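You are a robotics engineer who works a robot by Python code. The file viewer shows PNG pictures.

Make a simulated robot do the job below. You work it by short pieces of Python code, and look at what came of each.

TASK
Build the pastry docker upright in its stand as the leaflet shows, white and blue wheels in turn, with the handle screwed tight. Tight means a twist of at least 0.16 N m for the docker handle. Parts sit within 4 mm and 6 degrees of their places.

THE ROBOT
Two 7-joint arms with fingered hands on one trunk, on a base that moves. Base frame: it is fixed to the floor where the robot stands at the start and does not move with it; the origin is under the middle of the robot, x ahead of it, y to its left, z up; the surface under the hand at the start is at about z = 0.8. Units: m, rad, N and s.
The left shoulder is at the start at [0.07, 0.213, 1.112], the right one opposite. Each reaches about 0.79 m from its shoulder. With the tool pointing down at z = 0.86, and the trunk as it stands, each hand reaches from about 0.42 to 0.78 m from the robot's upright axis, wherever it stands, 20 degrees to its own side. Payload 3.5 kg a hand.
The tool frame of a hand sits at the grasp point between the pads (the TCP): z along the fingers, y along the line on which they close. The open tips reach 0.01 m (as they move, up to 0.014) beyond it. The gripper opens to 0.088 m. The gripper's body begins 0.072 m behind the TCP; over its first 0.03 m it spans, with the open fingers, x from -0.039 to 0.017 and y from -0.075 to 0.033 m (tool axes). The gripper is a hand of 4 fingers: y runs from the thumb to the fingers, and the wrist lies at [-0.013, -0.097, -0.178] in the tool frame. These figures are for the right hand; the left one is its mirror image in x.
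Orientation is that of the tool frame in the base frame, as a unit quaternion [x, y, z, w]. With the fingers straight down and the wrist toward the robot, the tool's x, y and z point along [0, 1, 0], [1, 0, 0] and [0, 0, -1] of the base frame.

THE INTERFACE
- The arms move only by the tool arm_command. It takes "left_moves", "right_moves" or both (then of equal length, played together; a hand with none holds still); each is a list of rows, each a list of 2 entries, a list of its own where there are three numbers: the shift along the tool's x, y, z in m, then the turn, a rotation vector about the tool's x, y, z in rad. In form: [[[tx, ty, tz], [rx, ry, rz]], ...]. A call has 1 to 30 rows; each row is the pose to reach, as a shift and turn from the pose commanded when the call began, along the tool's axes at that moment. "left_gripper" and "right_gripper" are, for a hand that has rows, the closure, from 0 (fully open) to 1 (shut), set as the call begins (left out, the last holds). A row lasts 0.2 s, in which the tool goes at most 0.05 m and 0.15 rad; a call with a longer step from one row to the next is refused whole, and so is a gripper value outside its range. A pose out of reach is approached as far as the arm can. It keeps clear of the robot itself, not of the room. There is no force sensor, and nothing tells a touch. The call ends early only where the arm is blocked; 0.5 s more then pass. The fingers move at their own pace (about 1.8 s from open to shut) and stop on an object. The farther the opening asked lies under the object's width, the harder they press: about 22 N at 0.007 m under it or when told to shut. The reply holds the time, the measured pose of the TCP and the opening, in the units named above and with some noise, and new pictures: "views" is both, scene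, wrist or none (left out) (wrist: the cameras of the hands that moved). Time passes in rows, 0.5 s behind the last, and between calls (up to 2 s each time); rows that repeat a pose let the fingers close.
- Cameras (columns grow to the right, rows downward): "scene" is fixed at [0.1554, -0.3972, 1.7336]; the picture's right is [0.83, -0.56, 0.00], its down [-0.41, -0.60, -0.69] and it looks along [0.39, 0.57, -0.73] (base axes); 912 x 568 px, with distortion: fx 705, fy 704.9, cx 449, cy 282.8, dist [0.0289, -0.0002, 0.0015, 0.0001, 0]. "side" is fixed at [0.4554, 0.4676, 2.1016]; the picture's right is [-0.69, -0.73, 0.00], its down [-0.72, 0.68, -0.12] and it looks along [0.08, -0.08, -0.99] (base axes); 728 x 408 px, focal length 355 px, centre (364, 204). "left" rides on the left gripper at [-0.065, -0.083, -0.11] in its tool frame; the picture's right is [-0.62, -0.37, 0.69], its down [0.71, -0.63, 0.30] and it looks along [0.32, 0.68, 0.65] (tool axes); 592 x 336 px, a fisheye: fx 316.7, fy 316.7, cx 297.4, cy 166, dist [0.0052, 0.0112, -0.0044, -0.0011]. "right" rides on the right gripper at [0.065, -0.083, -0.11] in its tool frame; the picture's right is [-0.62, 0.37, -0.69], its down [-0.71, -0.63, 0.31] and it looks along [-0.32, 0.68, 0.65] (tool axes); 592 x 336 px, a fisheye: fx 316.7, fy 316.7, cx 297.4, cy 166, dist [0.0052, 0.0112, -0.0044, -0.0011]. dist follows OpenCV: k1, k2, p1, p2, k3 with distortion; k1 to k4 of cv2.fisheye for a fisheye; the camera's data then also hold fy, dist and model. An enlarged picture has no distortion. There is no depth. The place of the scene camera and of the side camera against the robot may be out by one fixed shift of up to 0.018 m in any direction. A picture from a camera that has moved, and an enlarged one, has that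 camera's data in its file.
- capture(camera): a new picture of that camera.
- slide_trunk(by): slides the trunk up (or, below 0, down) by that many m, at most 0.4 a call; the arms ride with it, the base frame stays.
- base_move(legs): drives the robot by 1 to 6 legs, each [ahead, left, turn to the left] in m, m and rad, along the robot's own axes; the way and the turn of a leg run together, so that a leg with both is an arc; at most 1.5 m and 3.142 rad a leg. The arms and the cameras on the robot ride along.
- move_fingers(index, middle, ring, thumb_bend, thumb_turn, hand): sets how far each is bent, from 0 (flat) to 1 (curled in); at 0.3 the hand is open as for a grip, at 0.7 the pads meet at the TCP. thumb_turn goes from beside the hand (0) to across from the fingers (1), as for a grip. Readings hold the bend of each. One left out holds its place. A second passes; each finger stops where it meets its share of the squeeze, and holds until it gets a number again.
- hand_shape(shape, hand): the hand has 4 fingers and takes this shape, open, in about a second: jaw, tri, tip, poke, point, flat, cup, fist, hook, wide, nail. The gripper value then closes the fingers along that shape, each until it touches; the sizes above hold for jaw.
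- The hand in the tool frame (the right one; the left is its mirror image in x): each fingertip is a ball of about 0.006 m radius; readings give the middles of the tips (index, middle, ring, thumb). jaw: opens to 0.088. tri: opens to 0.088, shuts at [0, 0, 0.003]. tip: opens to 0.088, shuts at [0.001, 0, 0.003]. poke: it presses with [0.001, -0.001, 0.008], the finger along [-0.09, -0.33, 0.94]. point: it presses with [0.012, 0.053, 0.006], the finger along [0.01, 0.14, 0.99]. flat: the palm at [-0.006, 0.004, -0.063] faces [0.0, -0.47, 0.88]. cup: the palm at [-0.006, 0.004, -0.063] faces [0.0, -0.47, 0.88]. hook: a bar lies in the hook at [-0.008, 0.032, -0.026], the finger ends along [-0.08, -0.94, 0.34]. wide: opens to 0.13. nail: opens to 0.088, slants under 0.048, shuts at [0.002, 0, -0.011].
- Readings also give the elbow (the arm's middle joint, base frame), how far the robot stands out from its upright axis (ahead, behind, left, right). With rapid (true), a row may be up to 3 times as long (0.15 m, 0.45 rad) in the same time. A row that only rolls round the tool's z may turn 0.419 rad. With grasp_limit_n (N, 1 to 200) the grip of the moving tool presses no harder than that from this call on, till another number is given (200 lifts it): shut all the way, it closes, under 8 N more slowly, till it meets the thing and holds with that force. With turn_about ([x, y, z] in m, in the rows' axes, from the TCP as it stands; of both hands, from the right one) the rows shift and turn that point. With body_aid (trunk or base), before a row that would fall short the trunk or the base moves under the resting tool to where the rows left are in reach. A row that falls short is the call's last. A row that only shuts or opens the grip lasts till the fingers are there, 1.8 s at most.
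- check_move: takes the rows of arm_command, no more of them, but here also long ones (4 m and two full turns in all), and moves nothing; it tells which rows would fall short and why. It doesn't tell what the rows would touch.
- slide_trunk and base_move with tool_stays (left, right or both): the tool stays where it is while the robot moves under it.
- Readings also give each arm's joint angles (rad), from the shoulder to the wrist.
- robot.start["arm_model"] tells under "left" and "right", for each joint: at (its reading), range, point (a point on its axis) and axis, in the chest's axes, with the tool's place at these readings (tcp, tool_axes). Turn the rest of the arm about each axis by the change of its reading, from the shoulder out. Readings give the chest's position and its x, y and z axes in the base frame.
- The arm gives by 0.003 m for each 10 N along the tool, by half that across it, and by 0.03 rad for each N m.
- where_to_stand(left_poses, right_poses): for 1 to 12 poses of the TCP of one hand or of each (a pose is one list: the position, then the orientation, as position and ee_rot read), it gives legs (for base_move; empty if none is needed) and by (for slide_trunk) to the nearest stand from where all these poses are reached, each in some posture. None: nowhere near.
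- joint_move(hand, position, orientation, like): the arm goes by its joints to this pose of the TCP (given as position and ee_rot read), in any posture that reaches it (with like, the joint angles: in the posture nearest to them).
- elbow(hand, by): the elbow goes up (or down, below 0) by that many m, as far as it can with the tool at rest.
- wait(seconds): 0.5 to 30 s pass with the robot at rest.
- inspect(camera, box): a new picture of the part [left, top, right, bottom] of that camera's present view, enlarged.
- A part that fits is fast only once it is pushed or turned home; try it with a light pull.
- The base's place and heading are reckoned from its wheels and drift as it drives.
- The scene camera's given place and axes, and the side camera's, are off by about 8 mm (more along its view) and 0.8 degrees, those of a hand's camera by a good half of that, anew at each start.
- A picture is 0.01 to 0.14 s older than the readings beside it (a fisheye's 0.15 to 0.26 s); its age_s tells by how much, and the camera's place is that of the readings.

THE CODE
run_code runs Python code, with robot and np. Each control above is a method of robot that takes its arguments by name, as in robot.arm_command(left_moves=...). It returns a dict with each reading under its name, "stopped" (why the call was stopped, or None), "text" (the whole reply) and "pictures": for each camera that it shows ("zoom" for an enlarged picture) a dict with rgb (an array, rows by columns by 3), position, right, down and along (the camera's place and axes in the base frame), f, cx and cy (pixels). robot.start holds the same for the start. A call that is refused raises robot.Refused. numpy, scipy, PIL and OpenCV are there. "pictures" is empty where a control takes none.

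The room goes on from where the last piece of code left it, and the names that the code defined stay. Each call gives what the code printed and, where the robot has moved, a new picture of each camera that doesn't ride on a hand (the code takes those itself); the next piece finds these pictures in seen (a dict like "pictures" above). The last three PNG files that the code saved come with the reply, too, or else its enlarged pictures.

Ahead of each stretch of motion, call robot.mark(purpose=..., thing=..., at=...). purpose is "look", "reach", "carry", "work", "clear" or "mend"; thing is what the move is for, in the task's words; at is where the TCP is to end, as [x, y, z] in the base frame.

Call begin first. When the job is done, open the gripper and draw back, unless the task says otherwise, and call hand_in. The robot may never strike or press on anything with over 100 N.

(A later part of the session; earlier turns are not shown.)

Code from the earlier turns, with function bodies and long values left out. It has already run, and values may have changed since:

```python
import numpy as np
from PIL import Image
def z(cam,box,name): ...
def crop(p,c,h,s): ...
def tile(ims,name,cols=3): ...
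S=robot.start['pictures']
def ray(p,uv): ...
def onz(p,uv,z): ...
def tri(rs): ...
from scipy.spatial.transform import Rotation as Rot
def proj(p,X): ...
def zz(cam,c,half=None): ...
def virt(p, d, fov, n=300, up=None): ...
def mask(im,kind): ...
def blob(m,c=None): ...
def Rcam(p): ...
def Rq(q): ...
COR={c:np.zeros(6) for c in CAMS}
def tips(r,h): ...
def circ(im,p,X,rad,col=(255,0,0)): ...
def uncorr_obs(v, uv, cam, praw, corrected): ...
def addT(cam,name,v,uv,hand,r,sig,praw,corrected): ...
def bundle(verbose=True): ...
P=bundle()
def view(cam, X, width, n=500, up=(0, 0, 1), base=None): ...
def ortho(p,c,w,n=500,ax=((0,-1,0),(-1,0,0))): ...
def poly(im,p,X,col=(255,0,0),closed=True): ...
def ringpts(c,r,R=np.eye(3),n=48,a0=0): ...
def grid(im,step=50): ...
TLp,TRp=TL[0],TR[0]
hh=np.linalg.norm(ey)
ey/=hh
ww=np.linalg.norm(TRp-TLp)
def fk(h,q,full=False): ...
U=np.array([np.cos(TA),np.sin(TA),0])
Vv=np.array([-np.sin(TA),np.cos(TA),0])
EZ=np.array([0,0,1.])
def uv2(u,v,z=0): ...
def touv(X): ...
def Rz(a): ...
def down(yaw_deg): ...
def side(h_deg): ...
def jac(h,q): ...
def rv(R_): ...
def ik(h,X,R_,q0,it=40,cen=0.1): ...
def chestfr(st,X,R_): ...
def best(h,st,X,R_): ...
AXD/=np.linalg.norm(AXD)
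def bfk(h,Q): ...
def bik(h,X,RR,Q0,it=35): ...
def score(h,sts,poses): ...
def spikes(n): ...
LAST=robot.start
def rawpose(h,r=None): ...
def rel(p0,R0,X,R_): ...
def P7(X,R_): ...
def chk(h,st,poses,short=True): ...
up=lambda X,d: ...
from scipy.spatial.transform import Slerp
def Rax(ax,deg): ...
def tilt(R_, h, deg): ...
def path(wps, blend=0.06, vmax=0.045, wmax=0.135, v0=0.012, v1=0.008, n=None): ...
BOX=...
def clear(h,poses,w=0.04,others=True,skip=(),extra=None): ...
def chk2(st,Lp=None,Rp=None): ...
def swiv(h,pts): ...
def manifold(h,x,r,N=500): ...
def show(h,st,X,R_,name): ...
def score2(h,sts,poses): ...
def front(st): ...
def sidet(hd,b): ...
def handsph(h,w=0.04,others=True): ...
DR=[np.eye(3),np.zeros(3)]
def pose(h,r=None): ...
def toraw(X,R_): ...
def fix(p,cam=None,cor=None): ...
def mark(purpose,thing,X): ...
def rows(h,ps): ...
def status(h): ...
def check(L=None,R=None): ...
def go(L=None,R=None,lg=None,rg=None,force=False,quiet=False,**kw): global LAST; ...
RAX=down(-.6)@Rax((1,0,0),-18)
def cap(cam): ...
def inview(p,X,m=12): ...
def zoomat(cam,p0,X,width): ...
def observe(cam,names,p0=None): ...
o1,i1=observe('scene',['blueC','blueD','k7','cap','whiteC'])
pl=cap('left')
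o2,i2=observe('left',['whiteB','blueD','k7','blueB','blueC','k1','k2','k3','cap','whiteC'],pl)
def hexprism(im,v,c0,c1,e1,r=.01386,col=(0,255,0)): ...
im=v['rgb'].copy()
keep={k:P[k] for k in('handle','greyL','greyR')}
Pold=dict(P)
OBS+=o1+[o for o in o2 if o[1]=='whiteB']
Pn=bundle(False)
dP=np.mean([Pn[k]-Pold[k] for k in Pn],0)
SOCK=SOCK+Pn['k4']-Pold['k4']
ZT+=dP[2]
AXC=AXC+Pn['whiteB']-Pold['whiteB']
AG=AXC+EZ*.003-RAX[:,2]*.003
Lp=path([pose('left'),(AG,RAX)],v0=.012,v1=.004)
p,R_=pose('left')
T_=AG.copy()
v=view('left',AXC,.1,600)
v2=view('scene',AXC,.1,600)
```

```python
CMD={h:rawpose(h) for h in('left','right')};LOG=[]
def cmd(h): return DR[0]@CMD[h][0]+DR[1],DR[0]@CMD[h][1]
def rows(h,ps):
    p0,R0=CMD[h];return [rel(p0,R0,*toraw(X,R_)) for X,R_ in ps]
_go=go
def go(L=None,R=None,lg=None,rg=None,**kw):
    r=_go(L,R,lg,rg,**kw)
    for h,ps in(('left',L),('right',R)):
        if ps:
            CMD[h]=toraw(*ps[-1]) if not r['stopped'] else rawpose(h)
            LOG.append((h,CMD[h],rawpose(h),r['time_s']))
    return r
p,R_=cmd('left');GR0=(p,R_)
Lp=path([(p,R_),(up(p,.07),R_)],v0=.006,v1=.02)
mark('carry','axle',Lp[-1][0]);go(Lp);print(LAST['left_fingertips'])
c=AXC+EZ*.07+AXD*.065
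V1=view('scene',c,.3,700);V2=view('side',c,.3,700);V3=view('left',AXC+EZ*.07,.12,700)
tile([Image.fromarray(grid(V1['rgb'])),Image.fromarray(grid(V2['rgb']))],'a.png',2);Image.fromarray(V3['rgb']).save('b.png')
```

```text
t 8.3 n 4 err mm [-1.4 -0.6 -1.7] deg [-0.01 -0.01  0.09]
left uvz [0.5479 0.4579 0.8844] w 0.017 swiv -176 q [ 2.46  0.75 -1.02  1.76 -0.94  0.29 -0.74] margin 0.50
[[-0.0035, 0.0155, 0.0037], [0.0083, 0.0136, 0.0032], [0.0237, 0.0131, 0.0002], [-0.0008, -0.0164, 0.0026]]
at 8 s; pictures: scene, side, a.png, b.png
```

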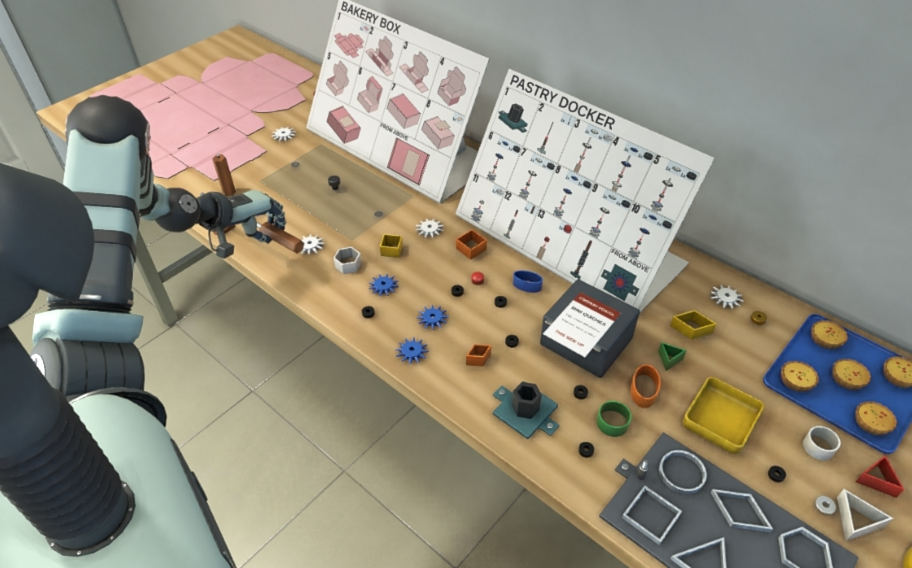

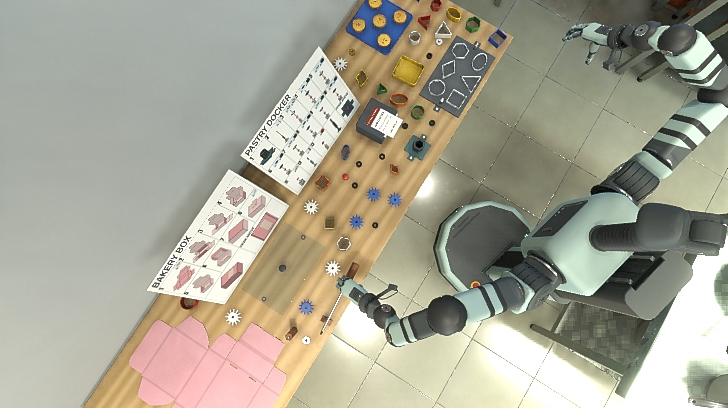

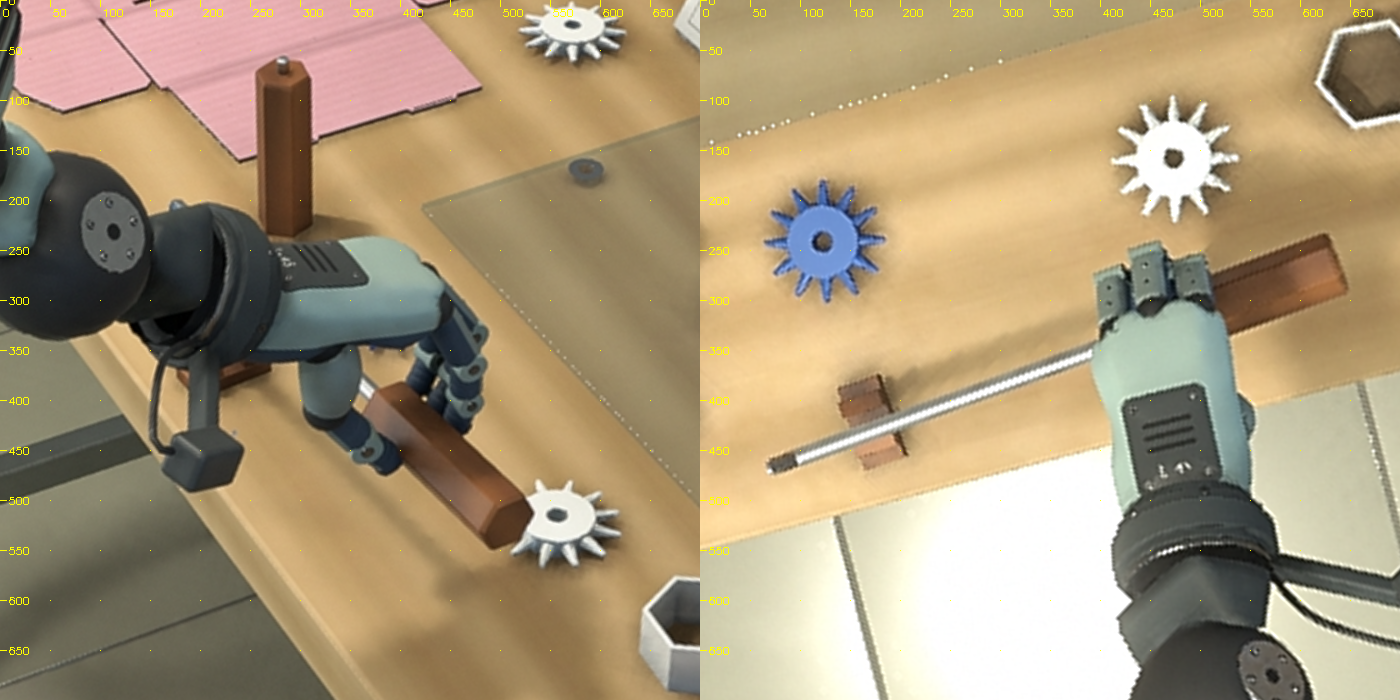

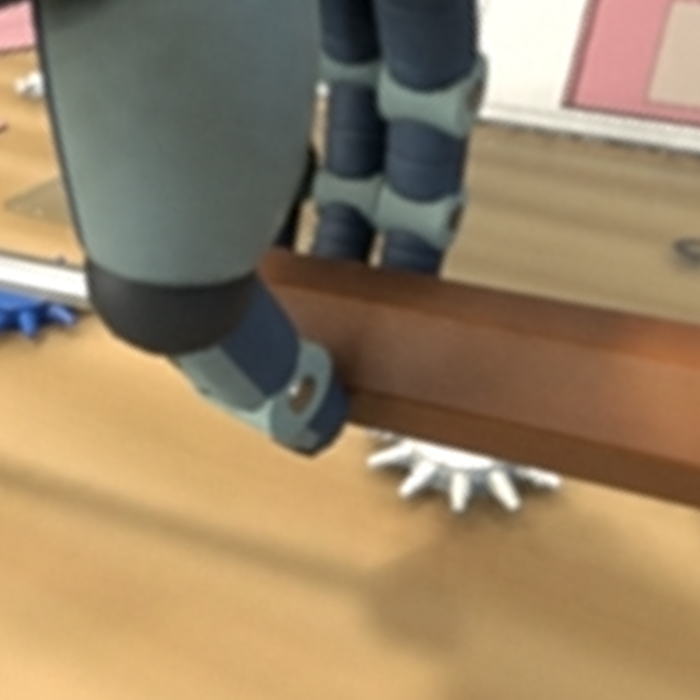

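```python
tip,e=tri([ray(V1,(176,203)),ray(V2,(68,469))]);print(touv(tip),e)
bt,e=tri([ray(V1,(512,522)),ray(V2,(638,262))]);print(touv(bt),e,np.linalg.norm(tip-bt))
W1=view('scene',bt,.05,600);W2=view('side',bt,.05,600)
tile([Image.fromarray(grid(W1['rgb'])),Image.fromarray(grid(W2['rgb']))],'a.png',2)
p,R_=pose('left');a=R_.T@(tip-bt);print(a/np.linalg.norm(a),R_.T@(bt-p))
```

```text
[0.5303 0.6576 0.8794] [np.float64(0.00038989244019692294), np.float64(0.00038989244019698946)]
[0.5544 0.3949 0.8822] [np.float64(0.0003541934110066231), np.float64(0.0003541934110066844)] 0.26382133181678086
[ 0.9943 -0.1038 -0.0226] [-0.0629  0.0064  0.0044]
at 8 s; pictures: a.png
```

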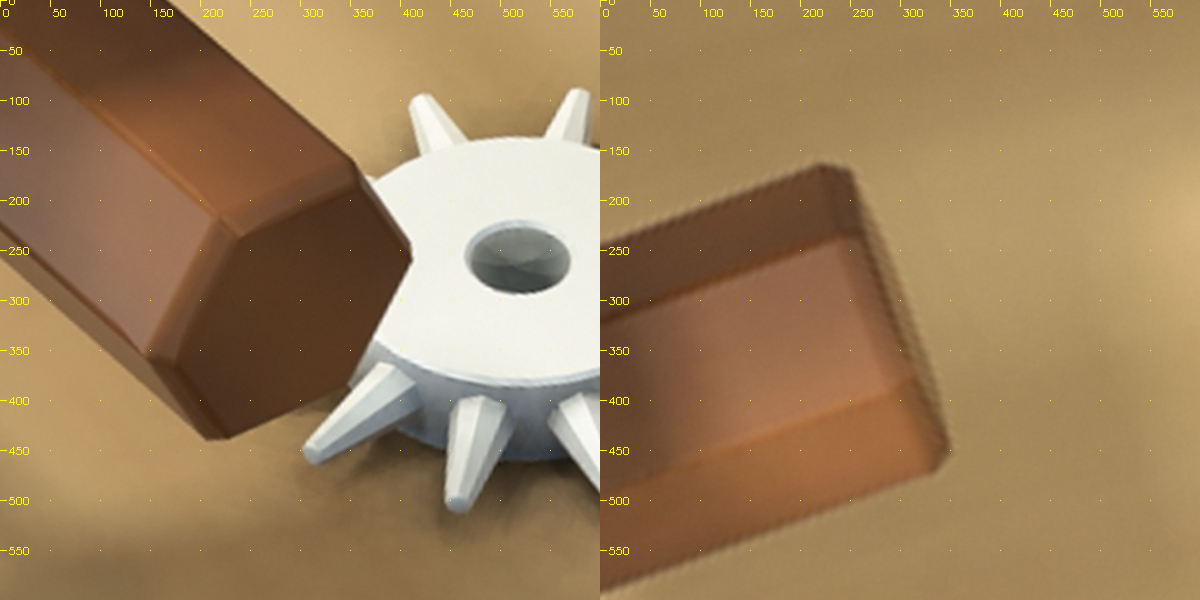

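```python
bt,e=tri([ray(W1,(294,313)),ray(W2,(301,314))]);ax=(tip-bt)/np.linalg.norm(tip-bt);print(touv(bt),e,np.linalg.norm(tip-bt))
e1=R_[:,1]-ax*(R_[:,1]@ax);e1/=np.linalg.norm(e1);e2=np.cross(ax,e1);an=[]
for uv in[(240,237),(358,189),(411,260),(349,387),(229,438),(176,366)]:
    o,d=ray(W1,uv);x=o+d*((bt-o)@ax)/(d@ax)-bt;an.append(np.degrees(np.arctan2(x@e2,x@e1))%60);print(round(np.linalg.norm(x)*1e3,1),round(an[-1],1))
a_=np.radians(np.mean(an));c1=e1*np.cos(a_)+e2*np.sin(a_)
AXR=R_.T@np.stack([c1,np.cross(ax,c1),ax],1);AXP=R_.T@(bt-p)   # axle frame (butt, corner, axis) in the tool
SOCKA=np.radians(15.0)
def axpose(z,k=-1,xy=None):
    Rw=Rz(SOCKA+k*np.pi/3)@AXR.T;b=np.r_[(SOCK[:2] if xy is None else xy),z];return b-Rw@AXP,Rw
FLOOR=SOCK[2]-.04
X_,R1=axpose(FLOOR);hx=R1@[0,.6046,.7965];print('hd',np.degrees(np.arctan2(hx@Vv,hx@U)),touv(X_),clear('left',[(X_,R1)],.022))
over=axpose(SOCK[2]+.012)
via=(uv2(.6,.28,1.0),Slerp([0,1],Rot.from_matrix([R_,R1]))(.35).as_matrix())
Lp=path([cmd('left'),(*via,.15),(up(over[0],.06),R1,.05),over],v0=.02,v1=.008)
ex=np.array([[*(AXP+AXR[:,2]*s),.014 if s<.09 else .004] for s in np.arange(0.014,.265,.02)])
print(len(Lp),clear('left',Lp,.022,extra=ex),check(Lp+[axpose(FLOOR-.003)]))
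```

```text
[0.5535 0.395  0.8811] [np.float64(0.0003467271534545108), np.float64(0.00034672715345441277)] 0.2636728887321862
12.2 23.8
12.2 24.1
12.7 22.3
13.1 20.5
12.4 19.7
11.8 20.4
hd -28.680315222154068 [ 0.586  -0.0897  0.8703] [(10.2, 'sock', 0, 4), (37.5, 'table', 0, 44), (47.3, 'plate', 0, 7), (81.0, 'card', 0, 0)]
18 [(11.8, 'sock', 17, 46), (52.1, 'plate', 17, 46), (59.8, 'table', 17, 46), (71.6, 'whex', 0, 46)] OK
at 8 s; pictures: scene, side
```

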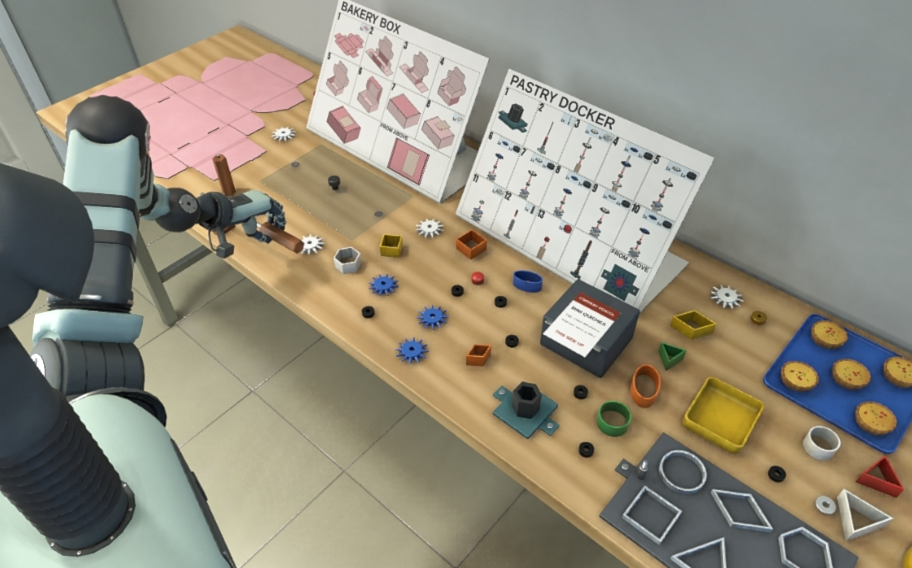

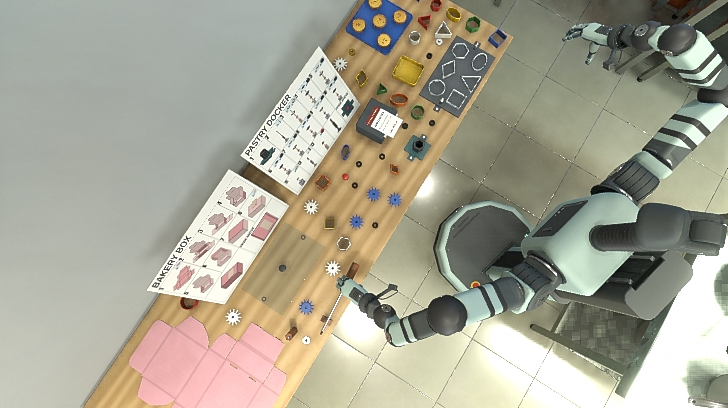

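```python
mark('carry','axle',over[0]);go(Lp)
def axlook():
    p,R_=pose('left');b=p+R_@AXP;Rw=R_@AXR;t=b+Rw[:,2]*.264;ims=[];VV={}
    for key,cam,c,w in[('ts','scene',t,.04),('td','side',t,.04),('hs','scene',b+Rw[:,2]*.045,.12),('hd','side',b+Rw[:,2]*.045,.09),('hl','left',b,.08)]:
        v=view(cam,c,w,500);VV[key]=v;im=v['rgb'].copy()
        if key[0]=='h':
            hexprism(im,v,b+Rw[:,2]*.0015,b+Rw[:,2]*.0885,Rw[:,0]);poly(im,v,ringpts(SOCK,.022,n=6,a0=SOCKA),(255,0,0))
        else: poly(im,v,ringpts(t,.0027,Rw))
        ims.append(Image.fromarray(grid(im)))
    tile(ims,'a.png',3);return VV
VV=axlook()
```

```text
t 13.0 n 18 err mm [-0.4  1.8  1.8] deg [0.02 0.26 0.1 ]
left uvz [ 0.586  -0.0878  0.9241] w 0.0177 swiv 163 q [ 2.05 -0.08  0.47  1.94  0.43  1.36 -1.58] margin 0.32
at 13 s; pictures: scene, side, a.png
```

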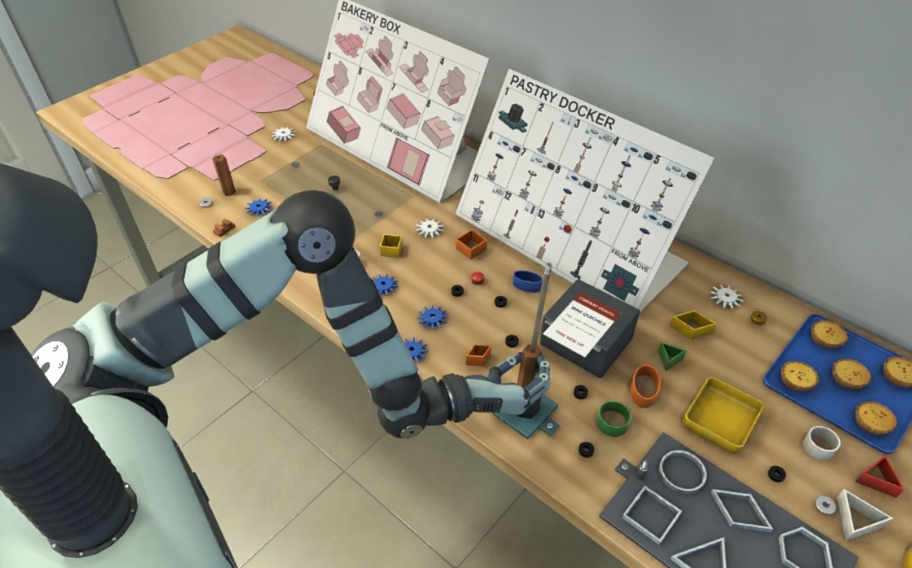

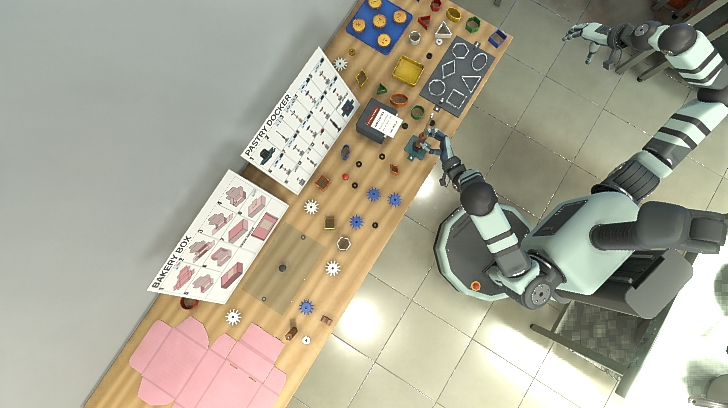

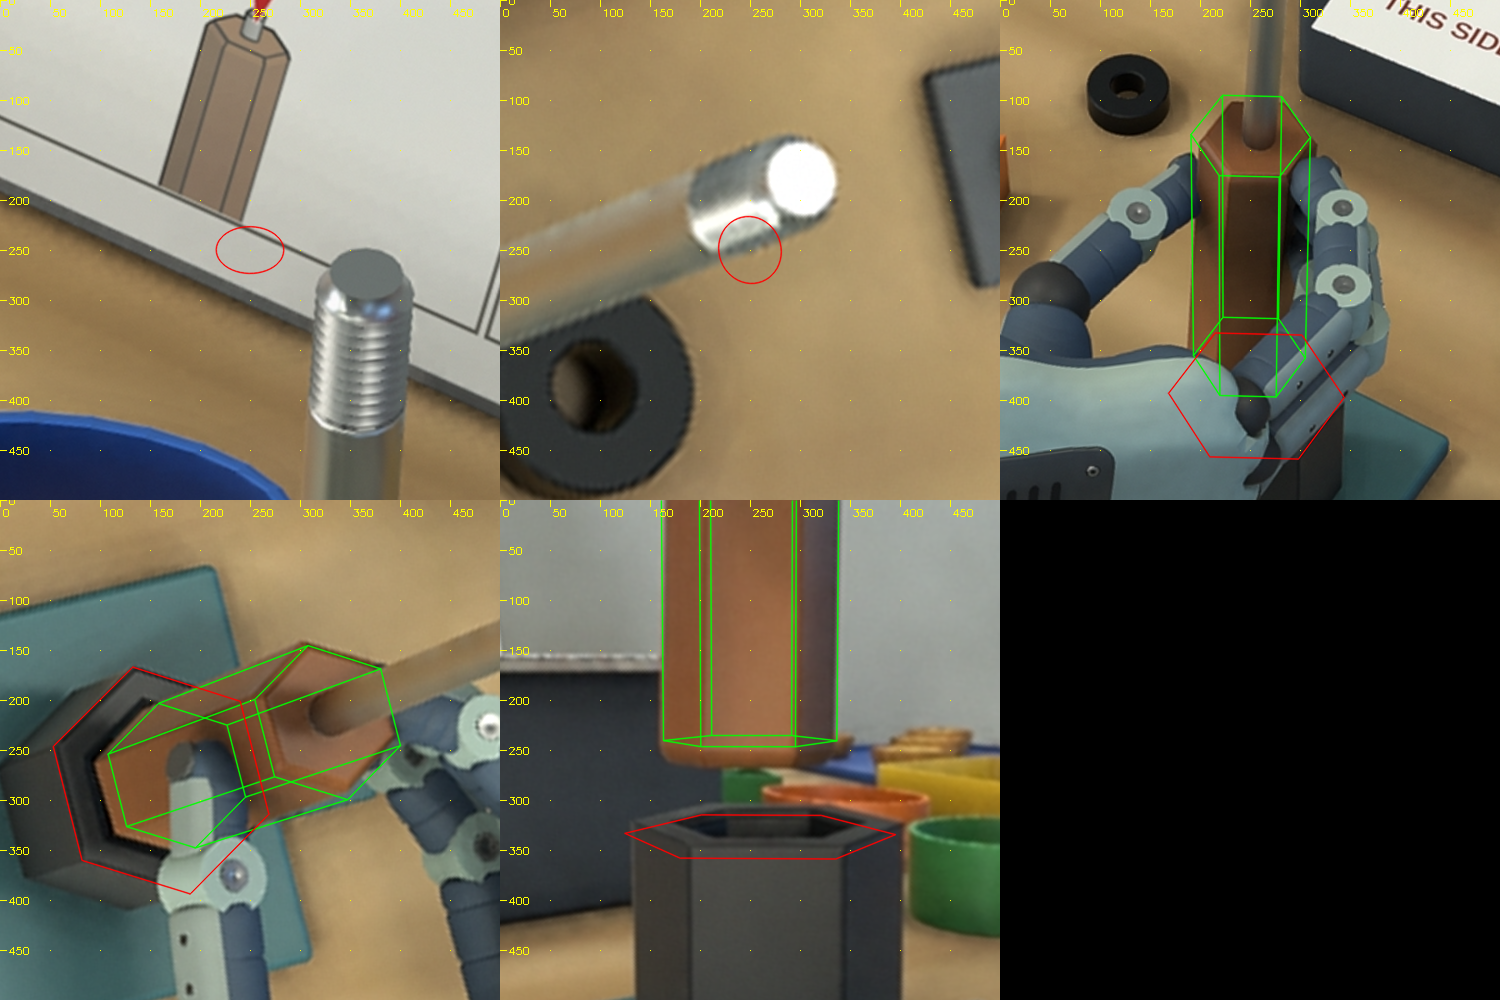

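```python
def settle(s=.5):
    global LAST
    LAST=robot.wait(seconds=s)
settle();p,R_=pose('left');print((p-cmd('left')[0])*1e3,np.degrees(rv(R_@cmd('left')[1].T)))
tip,e=tri([ray(VV['ts'],(367,273)),ray(VV['td'],(302,180))]);print(touv(tip),e)
b=p+R_@AXP;VV={};ims=[]
for key,cam,c,w in[('ts','scene',tip,.03),('td','side',tip,.03),('hs','scene',b+[0,0,.088],.05),('hd','side',b+[0,0,.088],.05),('bd','side',SOCK,.06),('hl','left',b-[0,0,.005],.06)]:
    v=view(cam,c,w,500);VV[key]=v;im=v['rgb'].copy()
    if key in('bd','hl'): poly(im,v,ringpts(SOCK,.022,n=6,a0=SOCKA),(255,0,0))
    ims.append(Image.fromarray(grid(im)))
tile(ims,'a.png',3)
```

```text
[-0.3306  1.768   1.7234] [0.0185 0.2579 0.1041]
[ 0.5951 -0.0941  1.1218] [np.float64(0.0004435544139080401), np.float64(0.0004435544139082571)]
at 14 s; pictures: scene, side, a.png
```

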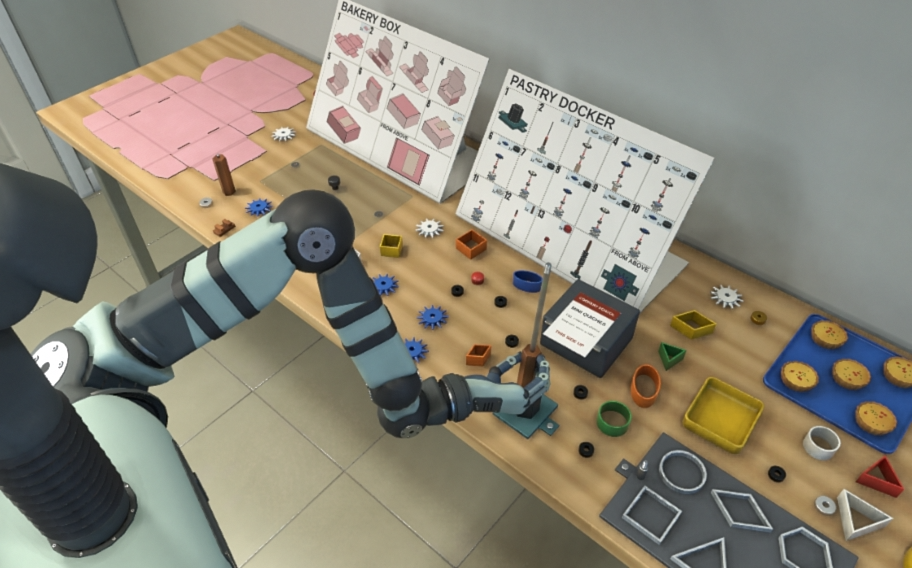

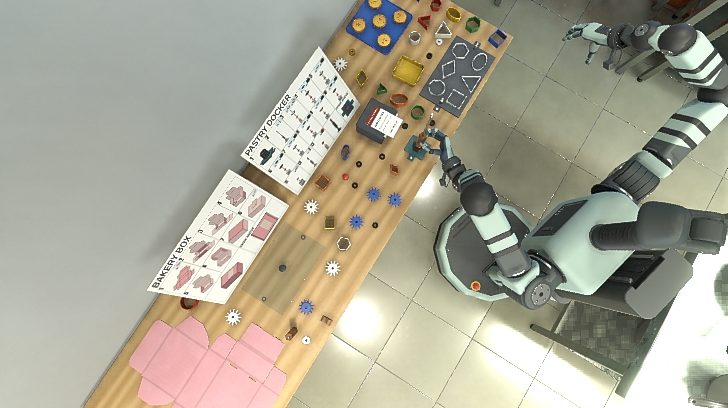

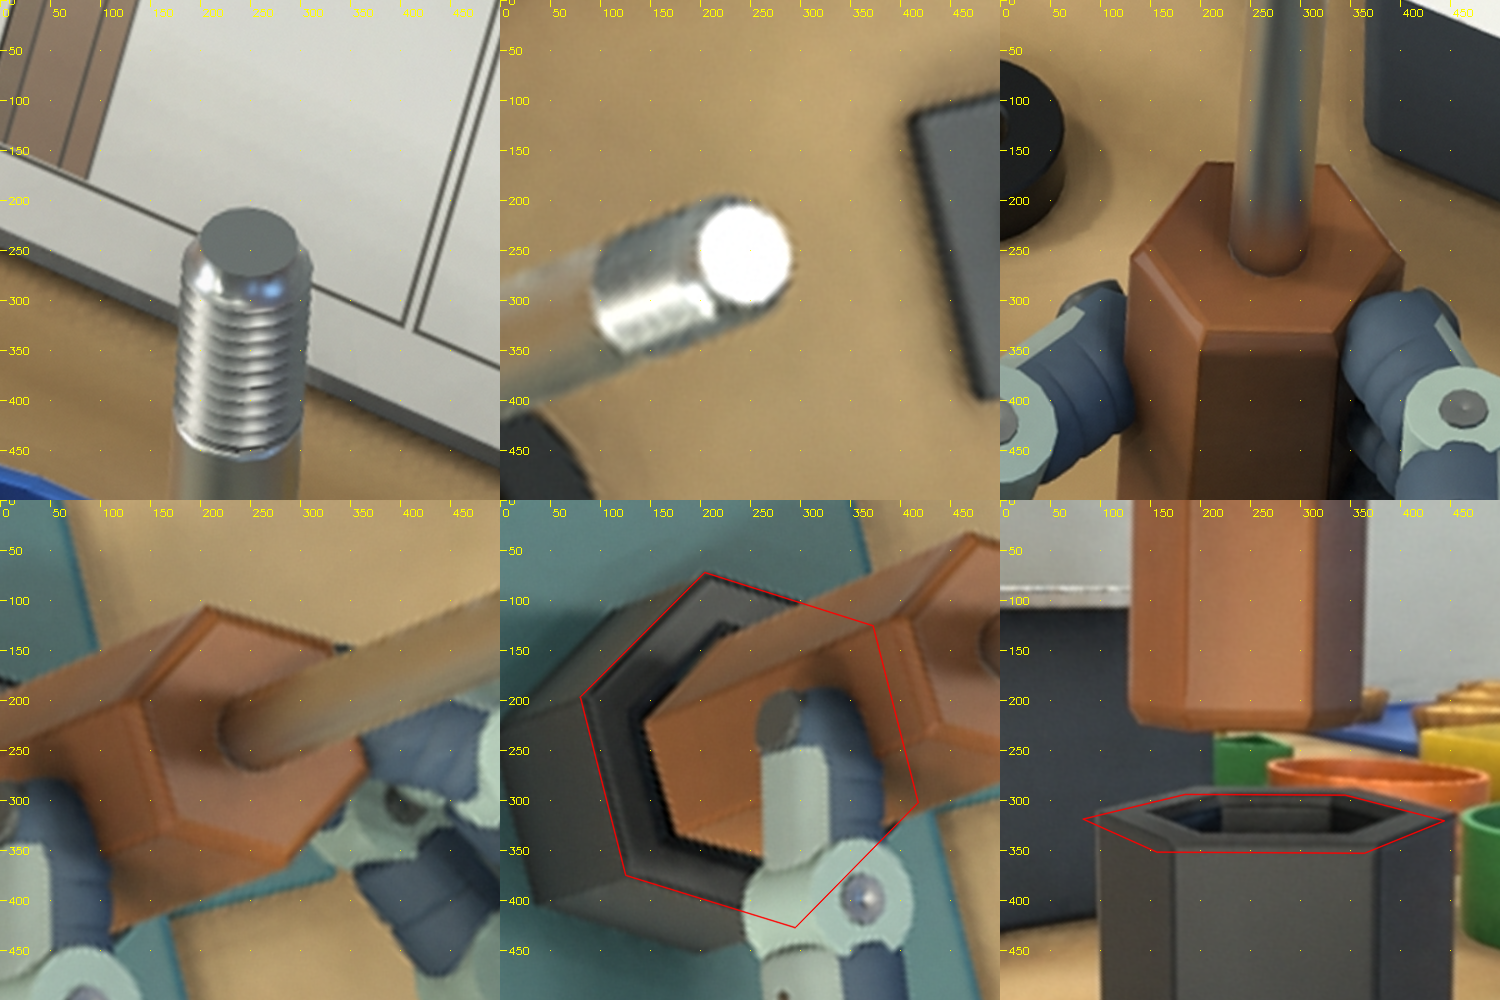

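```python
tip,e=tri([ray(VV['ts'],(249,242)),ray(VV['td'],(246,255))]);print('tip',touv(tip),e)
sh,e=tri([ray(VV['hs'],(269,245)),ray(VV['hd'],(252,232))]);print('sh',touv(sh),e,np.linalg.norm(tip-sh))
ax=(tip-sh)/np.linalg.norm(tip-sh);bt=sh-ax*.09;print('butt',touv(bt),'sock',touv(SOCK),'lean',np.degrees(np.arccos(ax[2])),touv(ax))
print('butt px in left',proj(VV['hl'],bt),proj(VV['hl'],SOCK))
for uv in[(139,254),(207,329),(333,331),(396,258),(328,166),(208,164)]:
    o,d=ray(VV['hs'],uv);x=o+d*((sh-o)@ax)/(d@ax)-sh;print(round(np.linalg.norm(x)*1e3,1),round(np.degrees(np.arctan2(x[1],x[0]))%60,1))
# socket again from the first pictures with the present fit
print(proj(VV['bd'],bt), touv(VV['hl']['position']))
```

```text
tip [ 0.595  -0.0938  1.1222] [np.float64(0.0002759397473004268), np.float64(0.0002759397473004096)]
sh [ 0.5909 -0.0872  0.9482] [np.float64(0.00015314831530758343), np.float64(0.00015314831530764483)] 0.17416774220724782
butt [ 0.5888 -0.0838  0.8583] sock [ 0.5893 -0.088   0.8471] lean 2.559956611693345 [ 0.0235 -0.038   0.999 ]
butt px in left [[233.1498 229.998 ]] [[262.6271 319.4678]]
13.0 23.5
12.4 17.6
12.5 18.0
12.9 11.7
12.2 16.6
11.9 16.8
[[245.5489 251.9116]] [ 0.4643 -0.0185  0.8735]
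at 14 s; pictures: none, as the robot has not moved
```

```python
p,R_=cmd('left');c1=np.array([np.cos(np.radians(16.5)),np.sin(np.radians(16.5)),0]);c1-=ax*(c1@ax);c1/=np.linalg.norm(c1)
AXR=R_.T@np.stack([c1,np.cross(ax,c1),ax],1);AXP=R_.T@(bt-p)
Lp=[axpose(SOCK[2]+.009),axpose(SOCK[2]+.005),axpose(SOCK[2]+.001),axpose(SOCK[2]-.004),axpose(SOCK[2]-.010)]
mark('carry','axle',axpose(FLOOR)[0]);go(Lp);print(LAST['left_fingertips'])
VV=axlook()
```

```text
Traceback (most recent call last):
  File "code41", line 4, in <module>
    mark('carry','axle',axpose(FLOOR)[0]);go(Lp);print(LAST['left_fingertips'])
                                          ~~^^^^
  File "code35", line 7, in go
    r=_go(L,R,lg,rg,**kw)
  File "code30", line 41, in go
    LAST=robot.arm_command(**kw)
Refused: row 1 steps farther than a row can; nothing moved
at 14 s; pictures: scene, side
```

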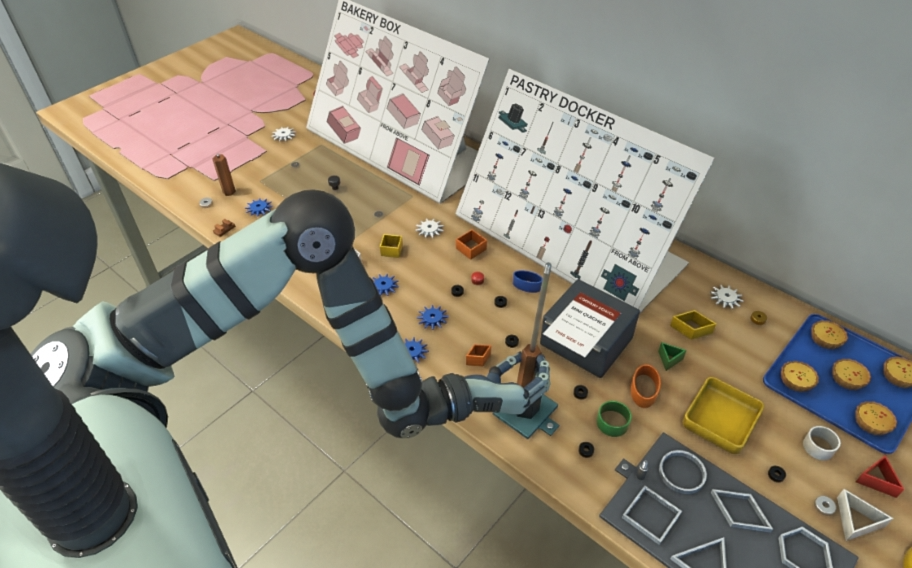

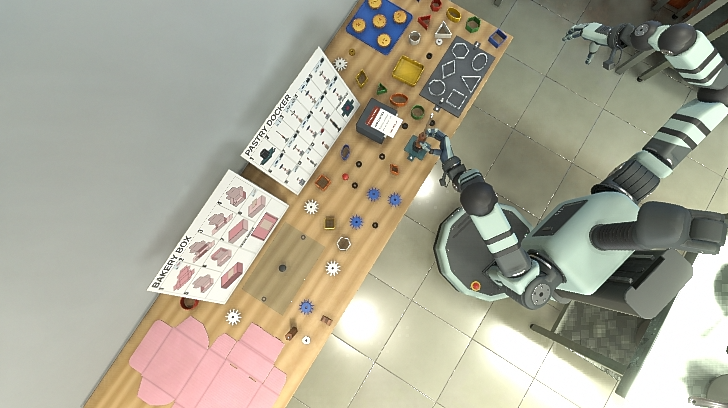

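```python
Lp=[axpose(SOCK[2]+d,0) for d in(.009,.005,.001,-.004,-.010)]
print(np.round(rows('left',Lp)[0],4))
assert np.linalg.norm(rows('left',Lp)[0][1])<.07
mark('carry','axle',axpose(FLOOR,0)[0]);go(Lp);print(LAST['left_fingertips'])
VV=axlook()
```

```text
[[-0.002   0.0018 -0.0013]
 [-0.0258  0.0198 -0.0406]]
t 14.9 n 5 err mm [ 1.   2.8 -0. ] deg [0.11 0.08 0.17]
left uvz [ 0.5866 -0.0889  0.9011] w 0.0176 swiv 168 q [ 1.99 -0.17  0.37  1.89  0.37  1.43 -1.52] margin 0.24
[[-0.0042, 0.0138, 0.0027], [0.0097, 0.015, 0.0028], [0.0237, 0.0131, 0.0002], [0.0014, -0.0173, 0.0018]]
at 15 s; pictures: scene, side, a.png
```

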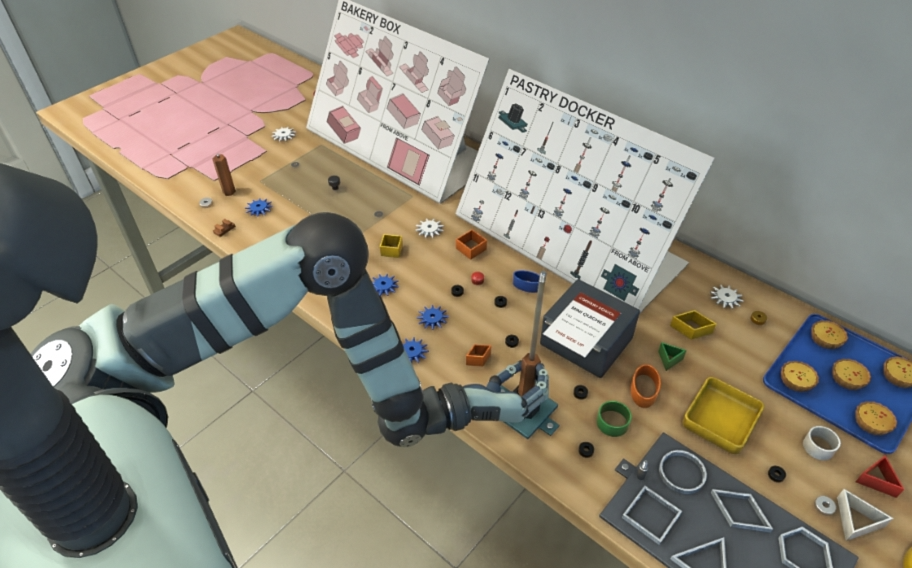

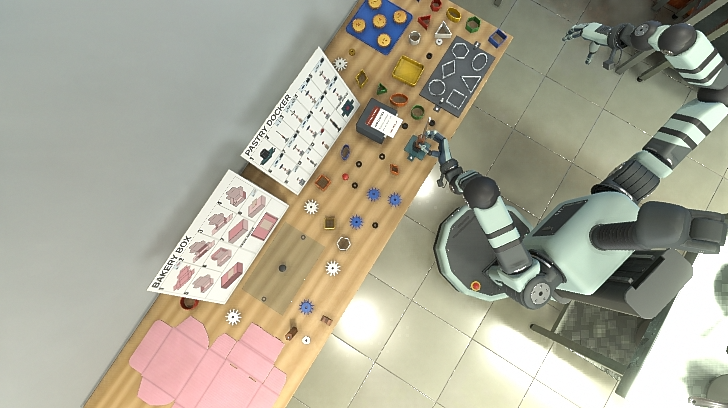

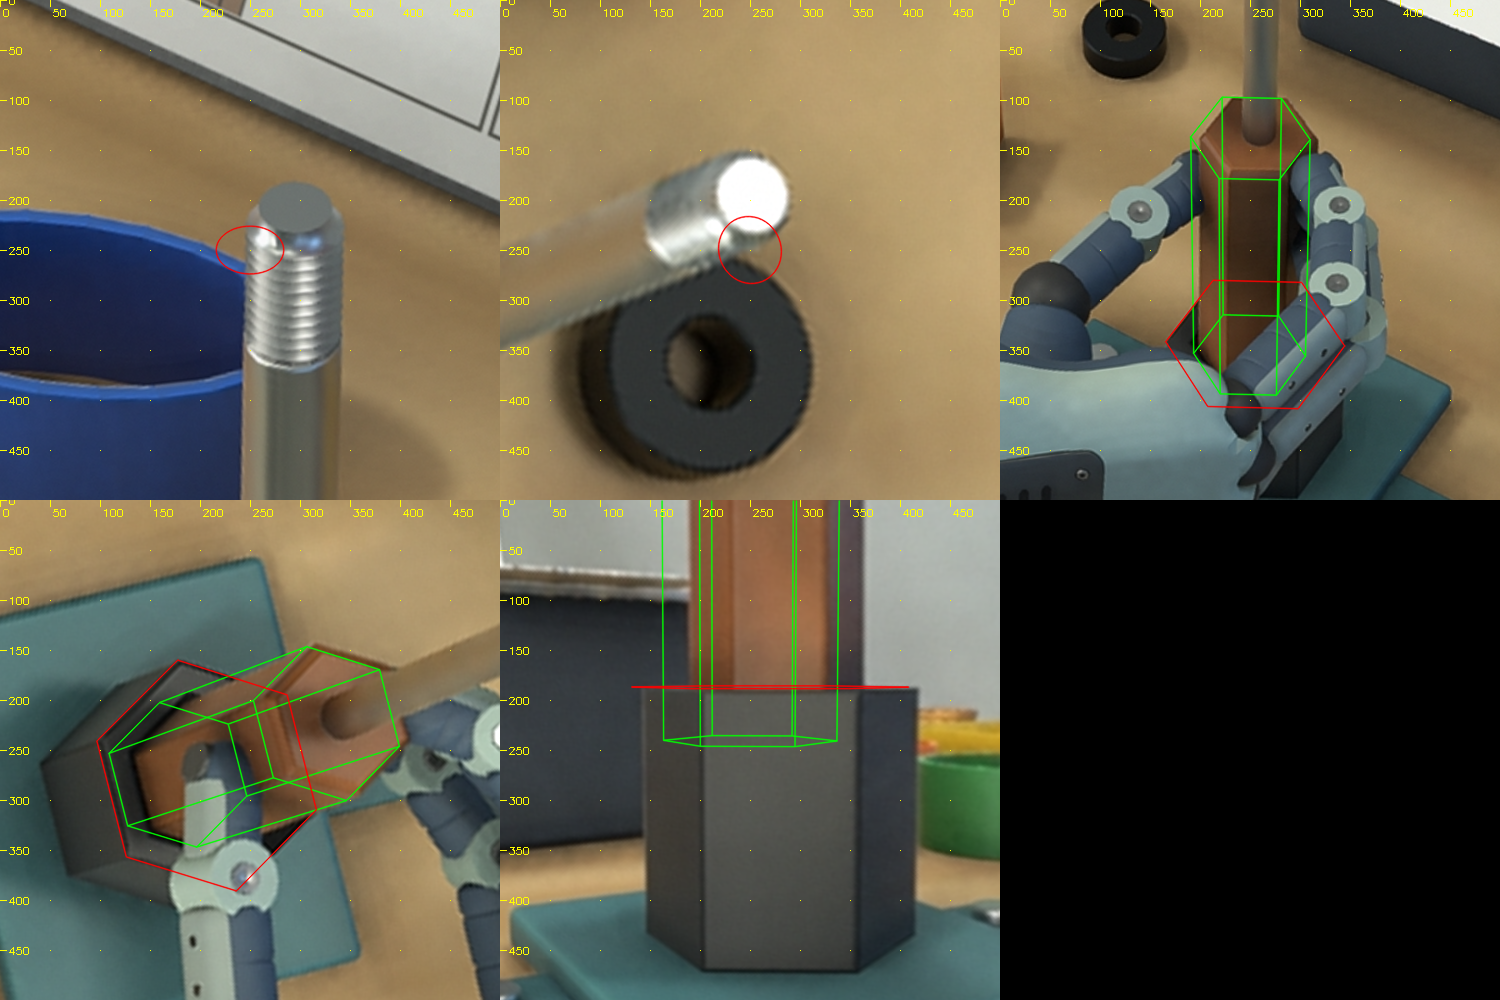

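```python
Lp=[axpose(SOCK[2]+d,0) for d in(-.017,-.025,-.032,-.037,-.040,-.042)]
print(clear('left',Lp,.02,skip=('sock',)))
go(Lp);print(LAST['left_fingertips'])
def tiplook(c,name='a.png',cams=('scene','side'),w=.03):
    vs=[view(cam,c,w,500) for cam in cams];tile([Image.fromarray(grid(v['rgb'])) for v in vs],name,3);return vs
vs=tiplook(np.r_[SOCK[:2],FLOOR+.264])
Image.fromarray(view('left',SOCK,.12,500)['rgb']).save('b.png')
```

```text
[(33.8, 'table', 5, 44), (46.2, 'plate', 5, 7), (82.3, 'card', 2, 0), (88.2, 'k4', 5, 0)]
t 16.4 n 6 err mm [0.8 1.9 3.1] deg [0.03 0.06 0.25]
left uvz [ 0.5861 -0.0897  0.8722] w 0.0177 swiv 169 q [ 1.89 -0.2   0.32  1.82  0.36  1.46 -1.5 ] margin 0.20
[[-0.0042, 0.0138, 0.0027], [0.0097, 0.015, 0.0028], [0.0237, 0.0131, 0.0002], [0.0014, -0.0173, 0.0018]]
at 16 s; pictures: scene, side, a.png, b.png
```

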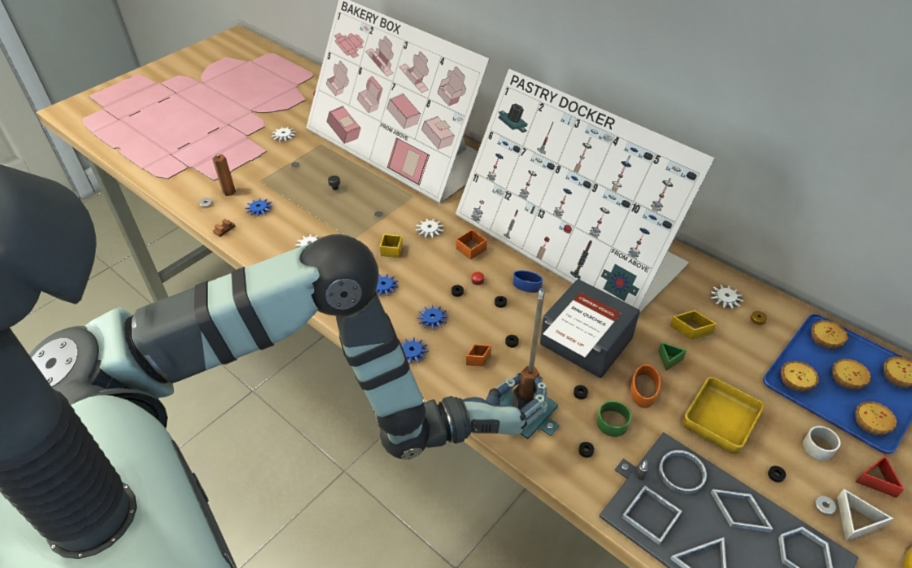

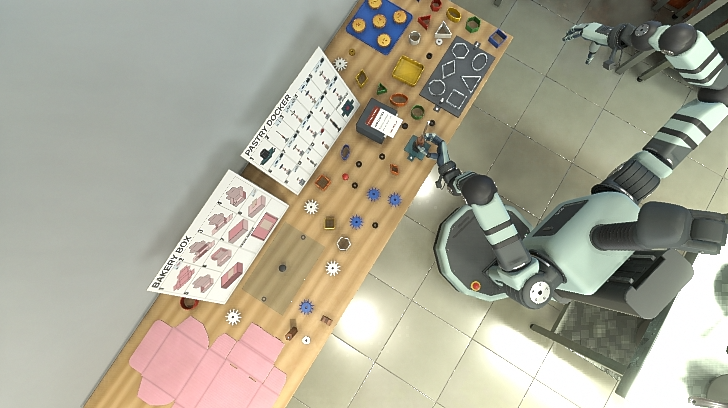

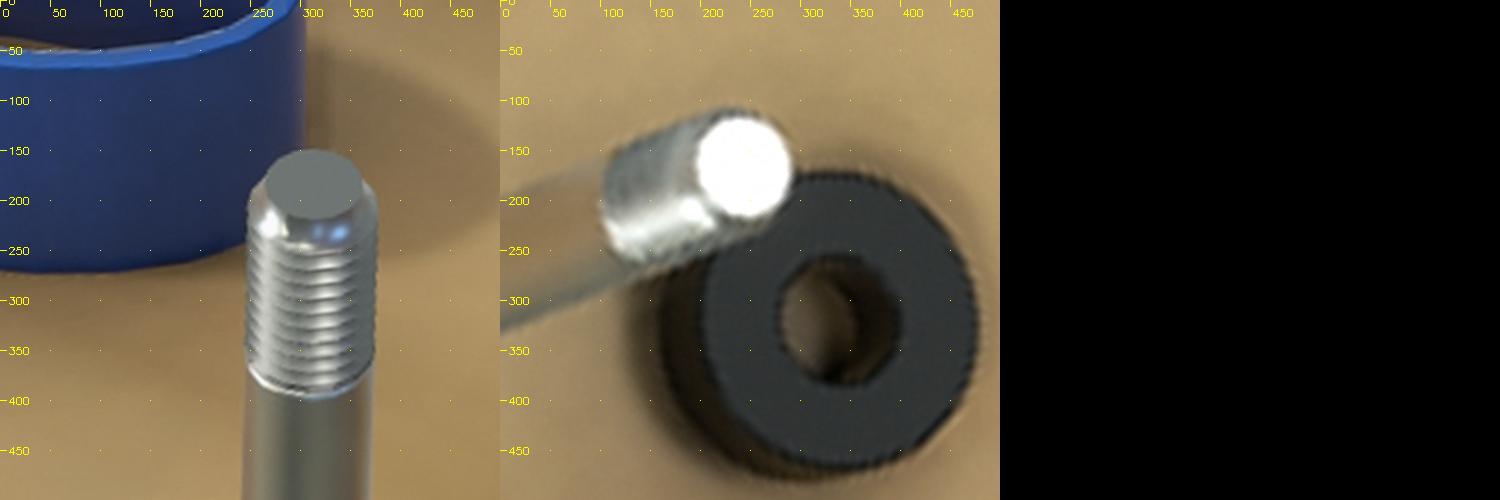

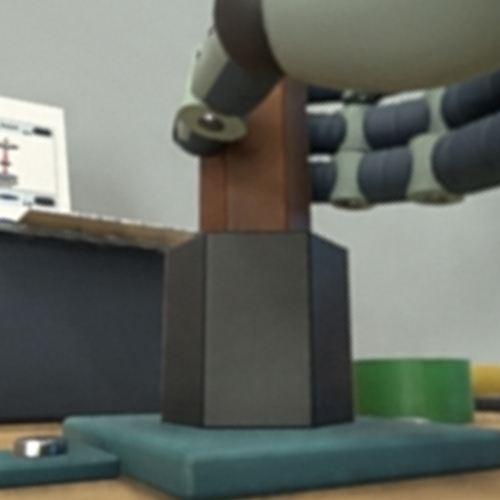

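```python
tip,e=tri([ray(vs[0],(314,184)),ray(vs[1],(244,167))]);print('tip',touv(tip),e,'butt z',tip[2]-.264,'floor',FLOOR)
go([axpose(SOCK[2]-.0435,0),axpose(SOCK[2]-.045,0)]);print(LAST['left_fingertips'])
vs2=tiplook(np.r_[SOCK[:2],FLOOR+.264])
```

```text
tip [ 0.5945 -0.0888  1.0723] [np.float64(0.0004906241233320304), np.float64(0.0004906241233320276)] butt z 0.8083237566820376 floor 0.8071168314983962
t 17.0 n 2 err mm [2.3 1.  4.9] deg [ 0.01 -0.27  0.16]
left uvz [ 0.5874 -0.091   0.871 ] w 0.0177 swiv 169 q [ 1.88 -0.2   0.32  1.81  0.36  1.46 -1.5 ] margin 0.20
[[-0.0042, 0.0138, 0.0027], [0.0097, 0.015, 0.0028], [0.0237, 0.0131, 0.0002], [0.0019, -0.0171, 0.0025]]
at 17 s; pictures: scene, side, a.png
```

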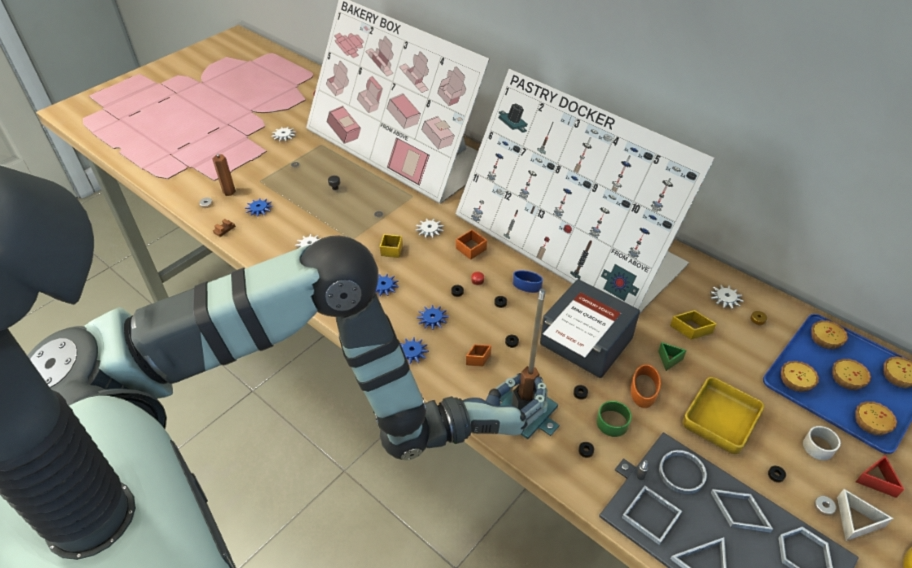

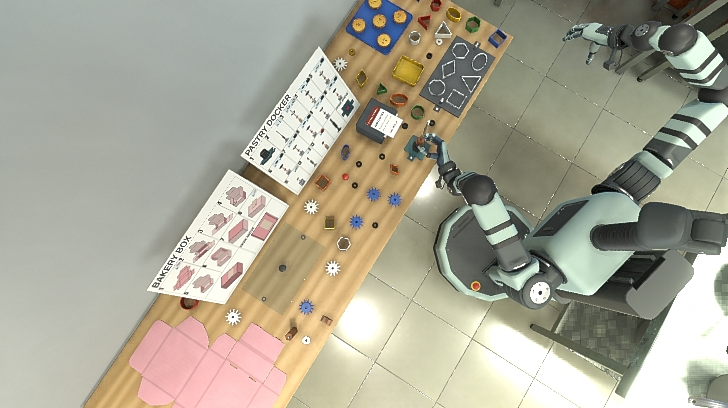

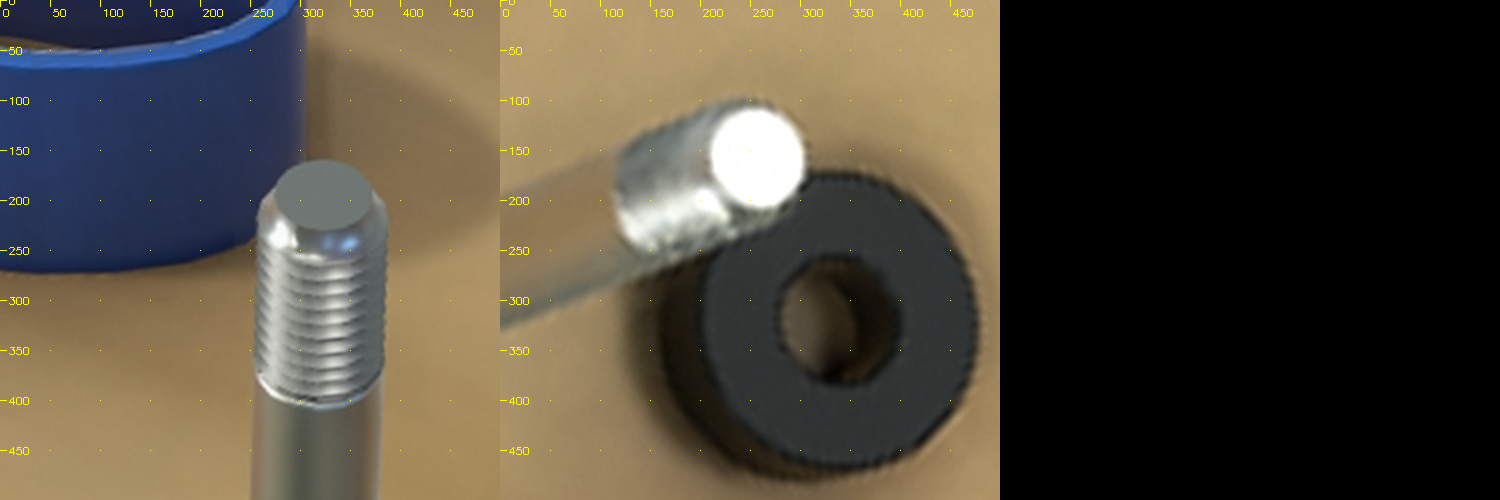

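```python
tip,e=tri([ray(vs2[0],(324,194)),ray(vs2[1],(258,157))]);print('tip',touv(tip),e)
ex_=(TRp-TLp);ex_/=np.linalg.norm(ex_)
ims=[]
for fx,fy,w in[(.69,.83,.09),(.31,.83,.09),(.31,.33,.09)]:
    c=TLp+ex_*ww*fx+ey*hh*fy
    v=view('scene',c,w*1.2,900,None);ims.append(Image.fromarray(grid(ortho(v,c,w,600,(ex_,ey)))))
tile(ims,'a.png',3)
```

```text
tip [ 0.5947 -0.0898  1.072 ] [np.float64(0.0001764800845584382), np.float64(0.00017648008455842793)]
at 17 s; pictures: a.png
```

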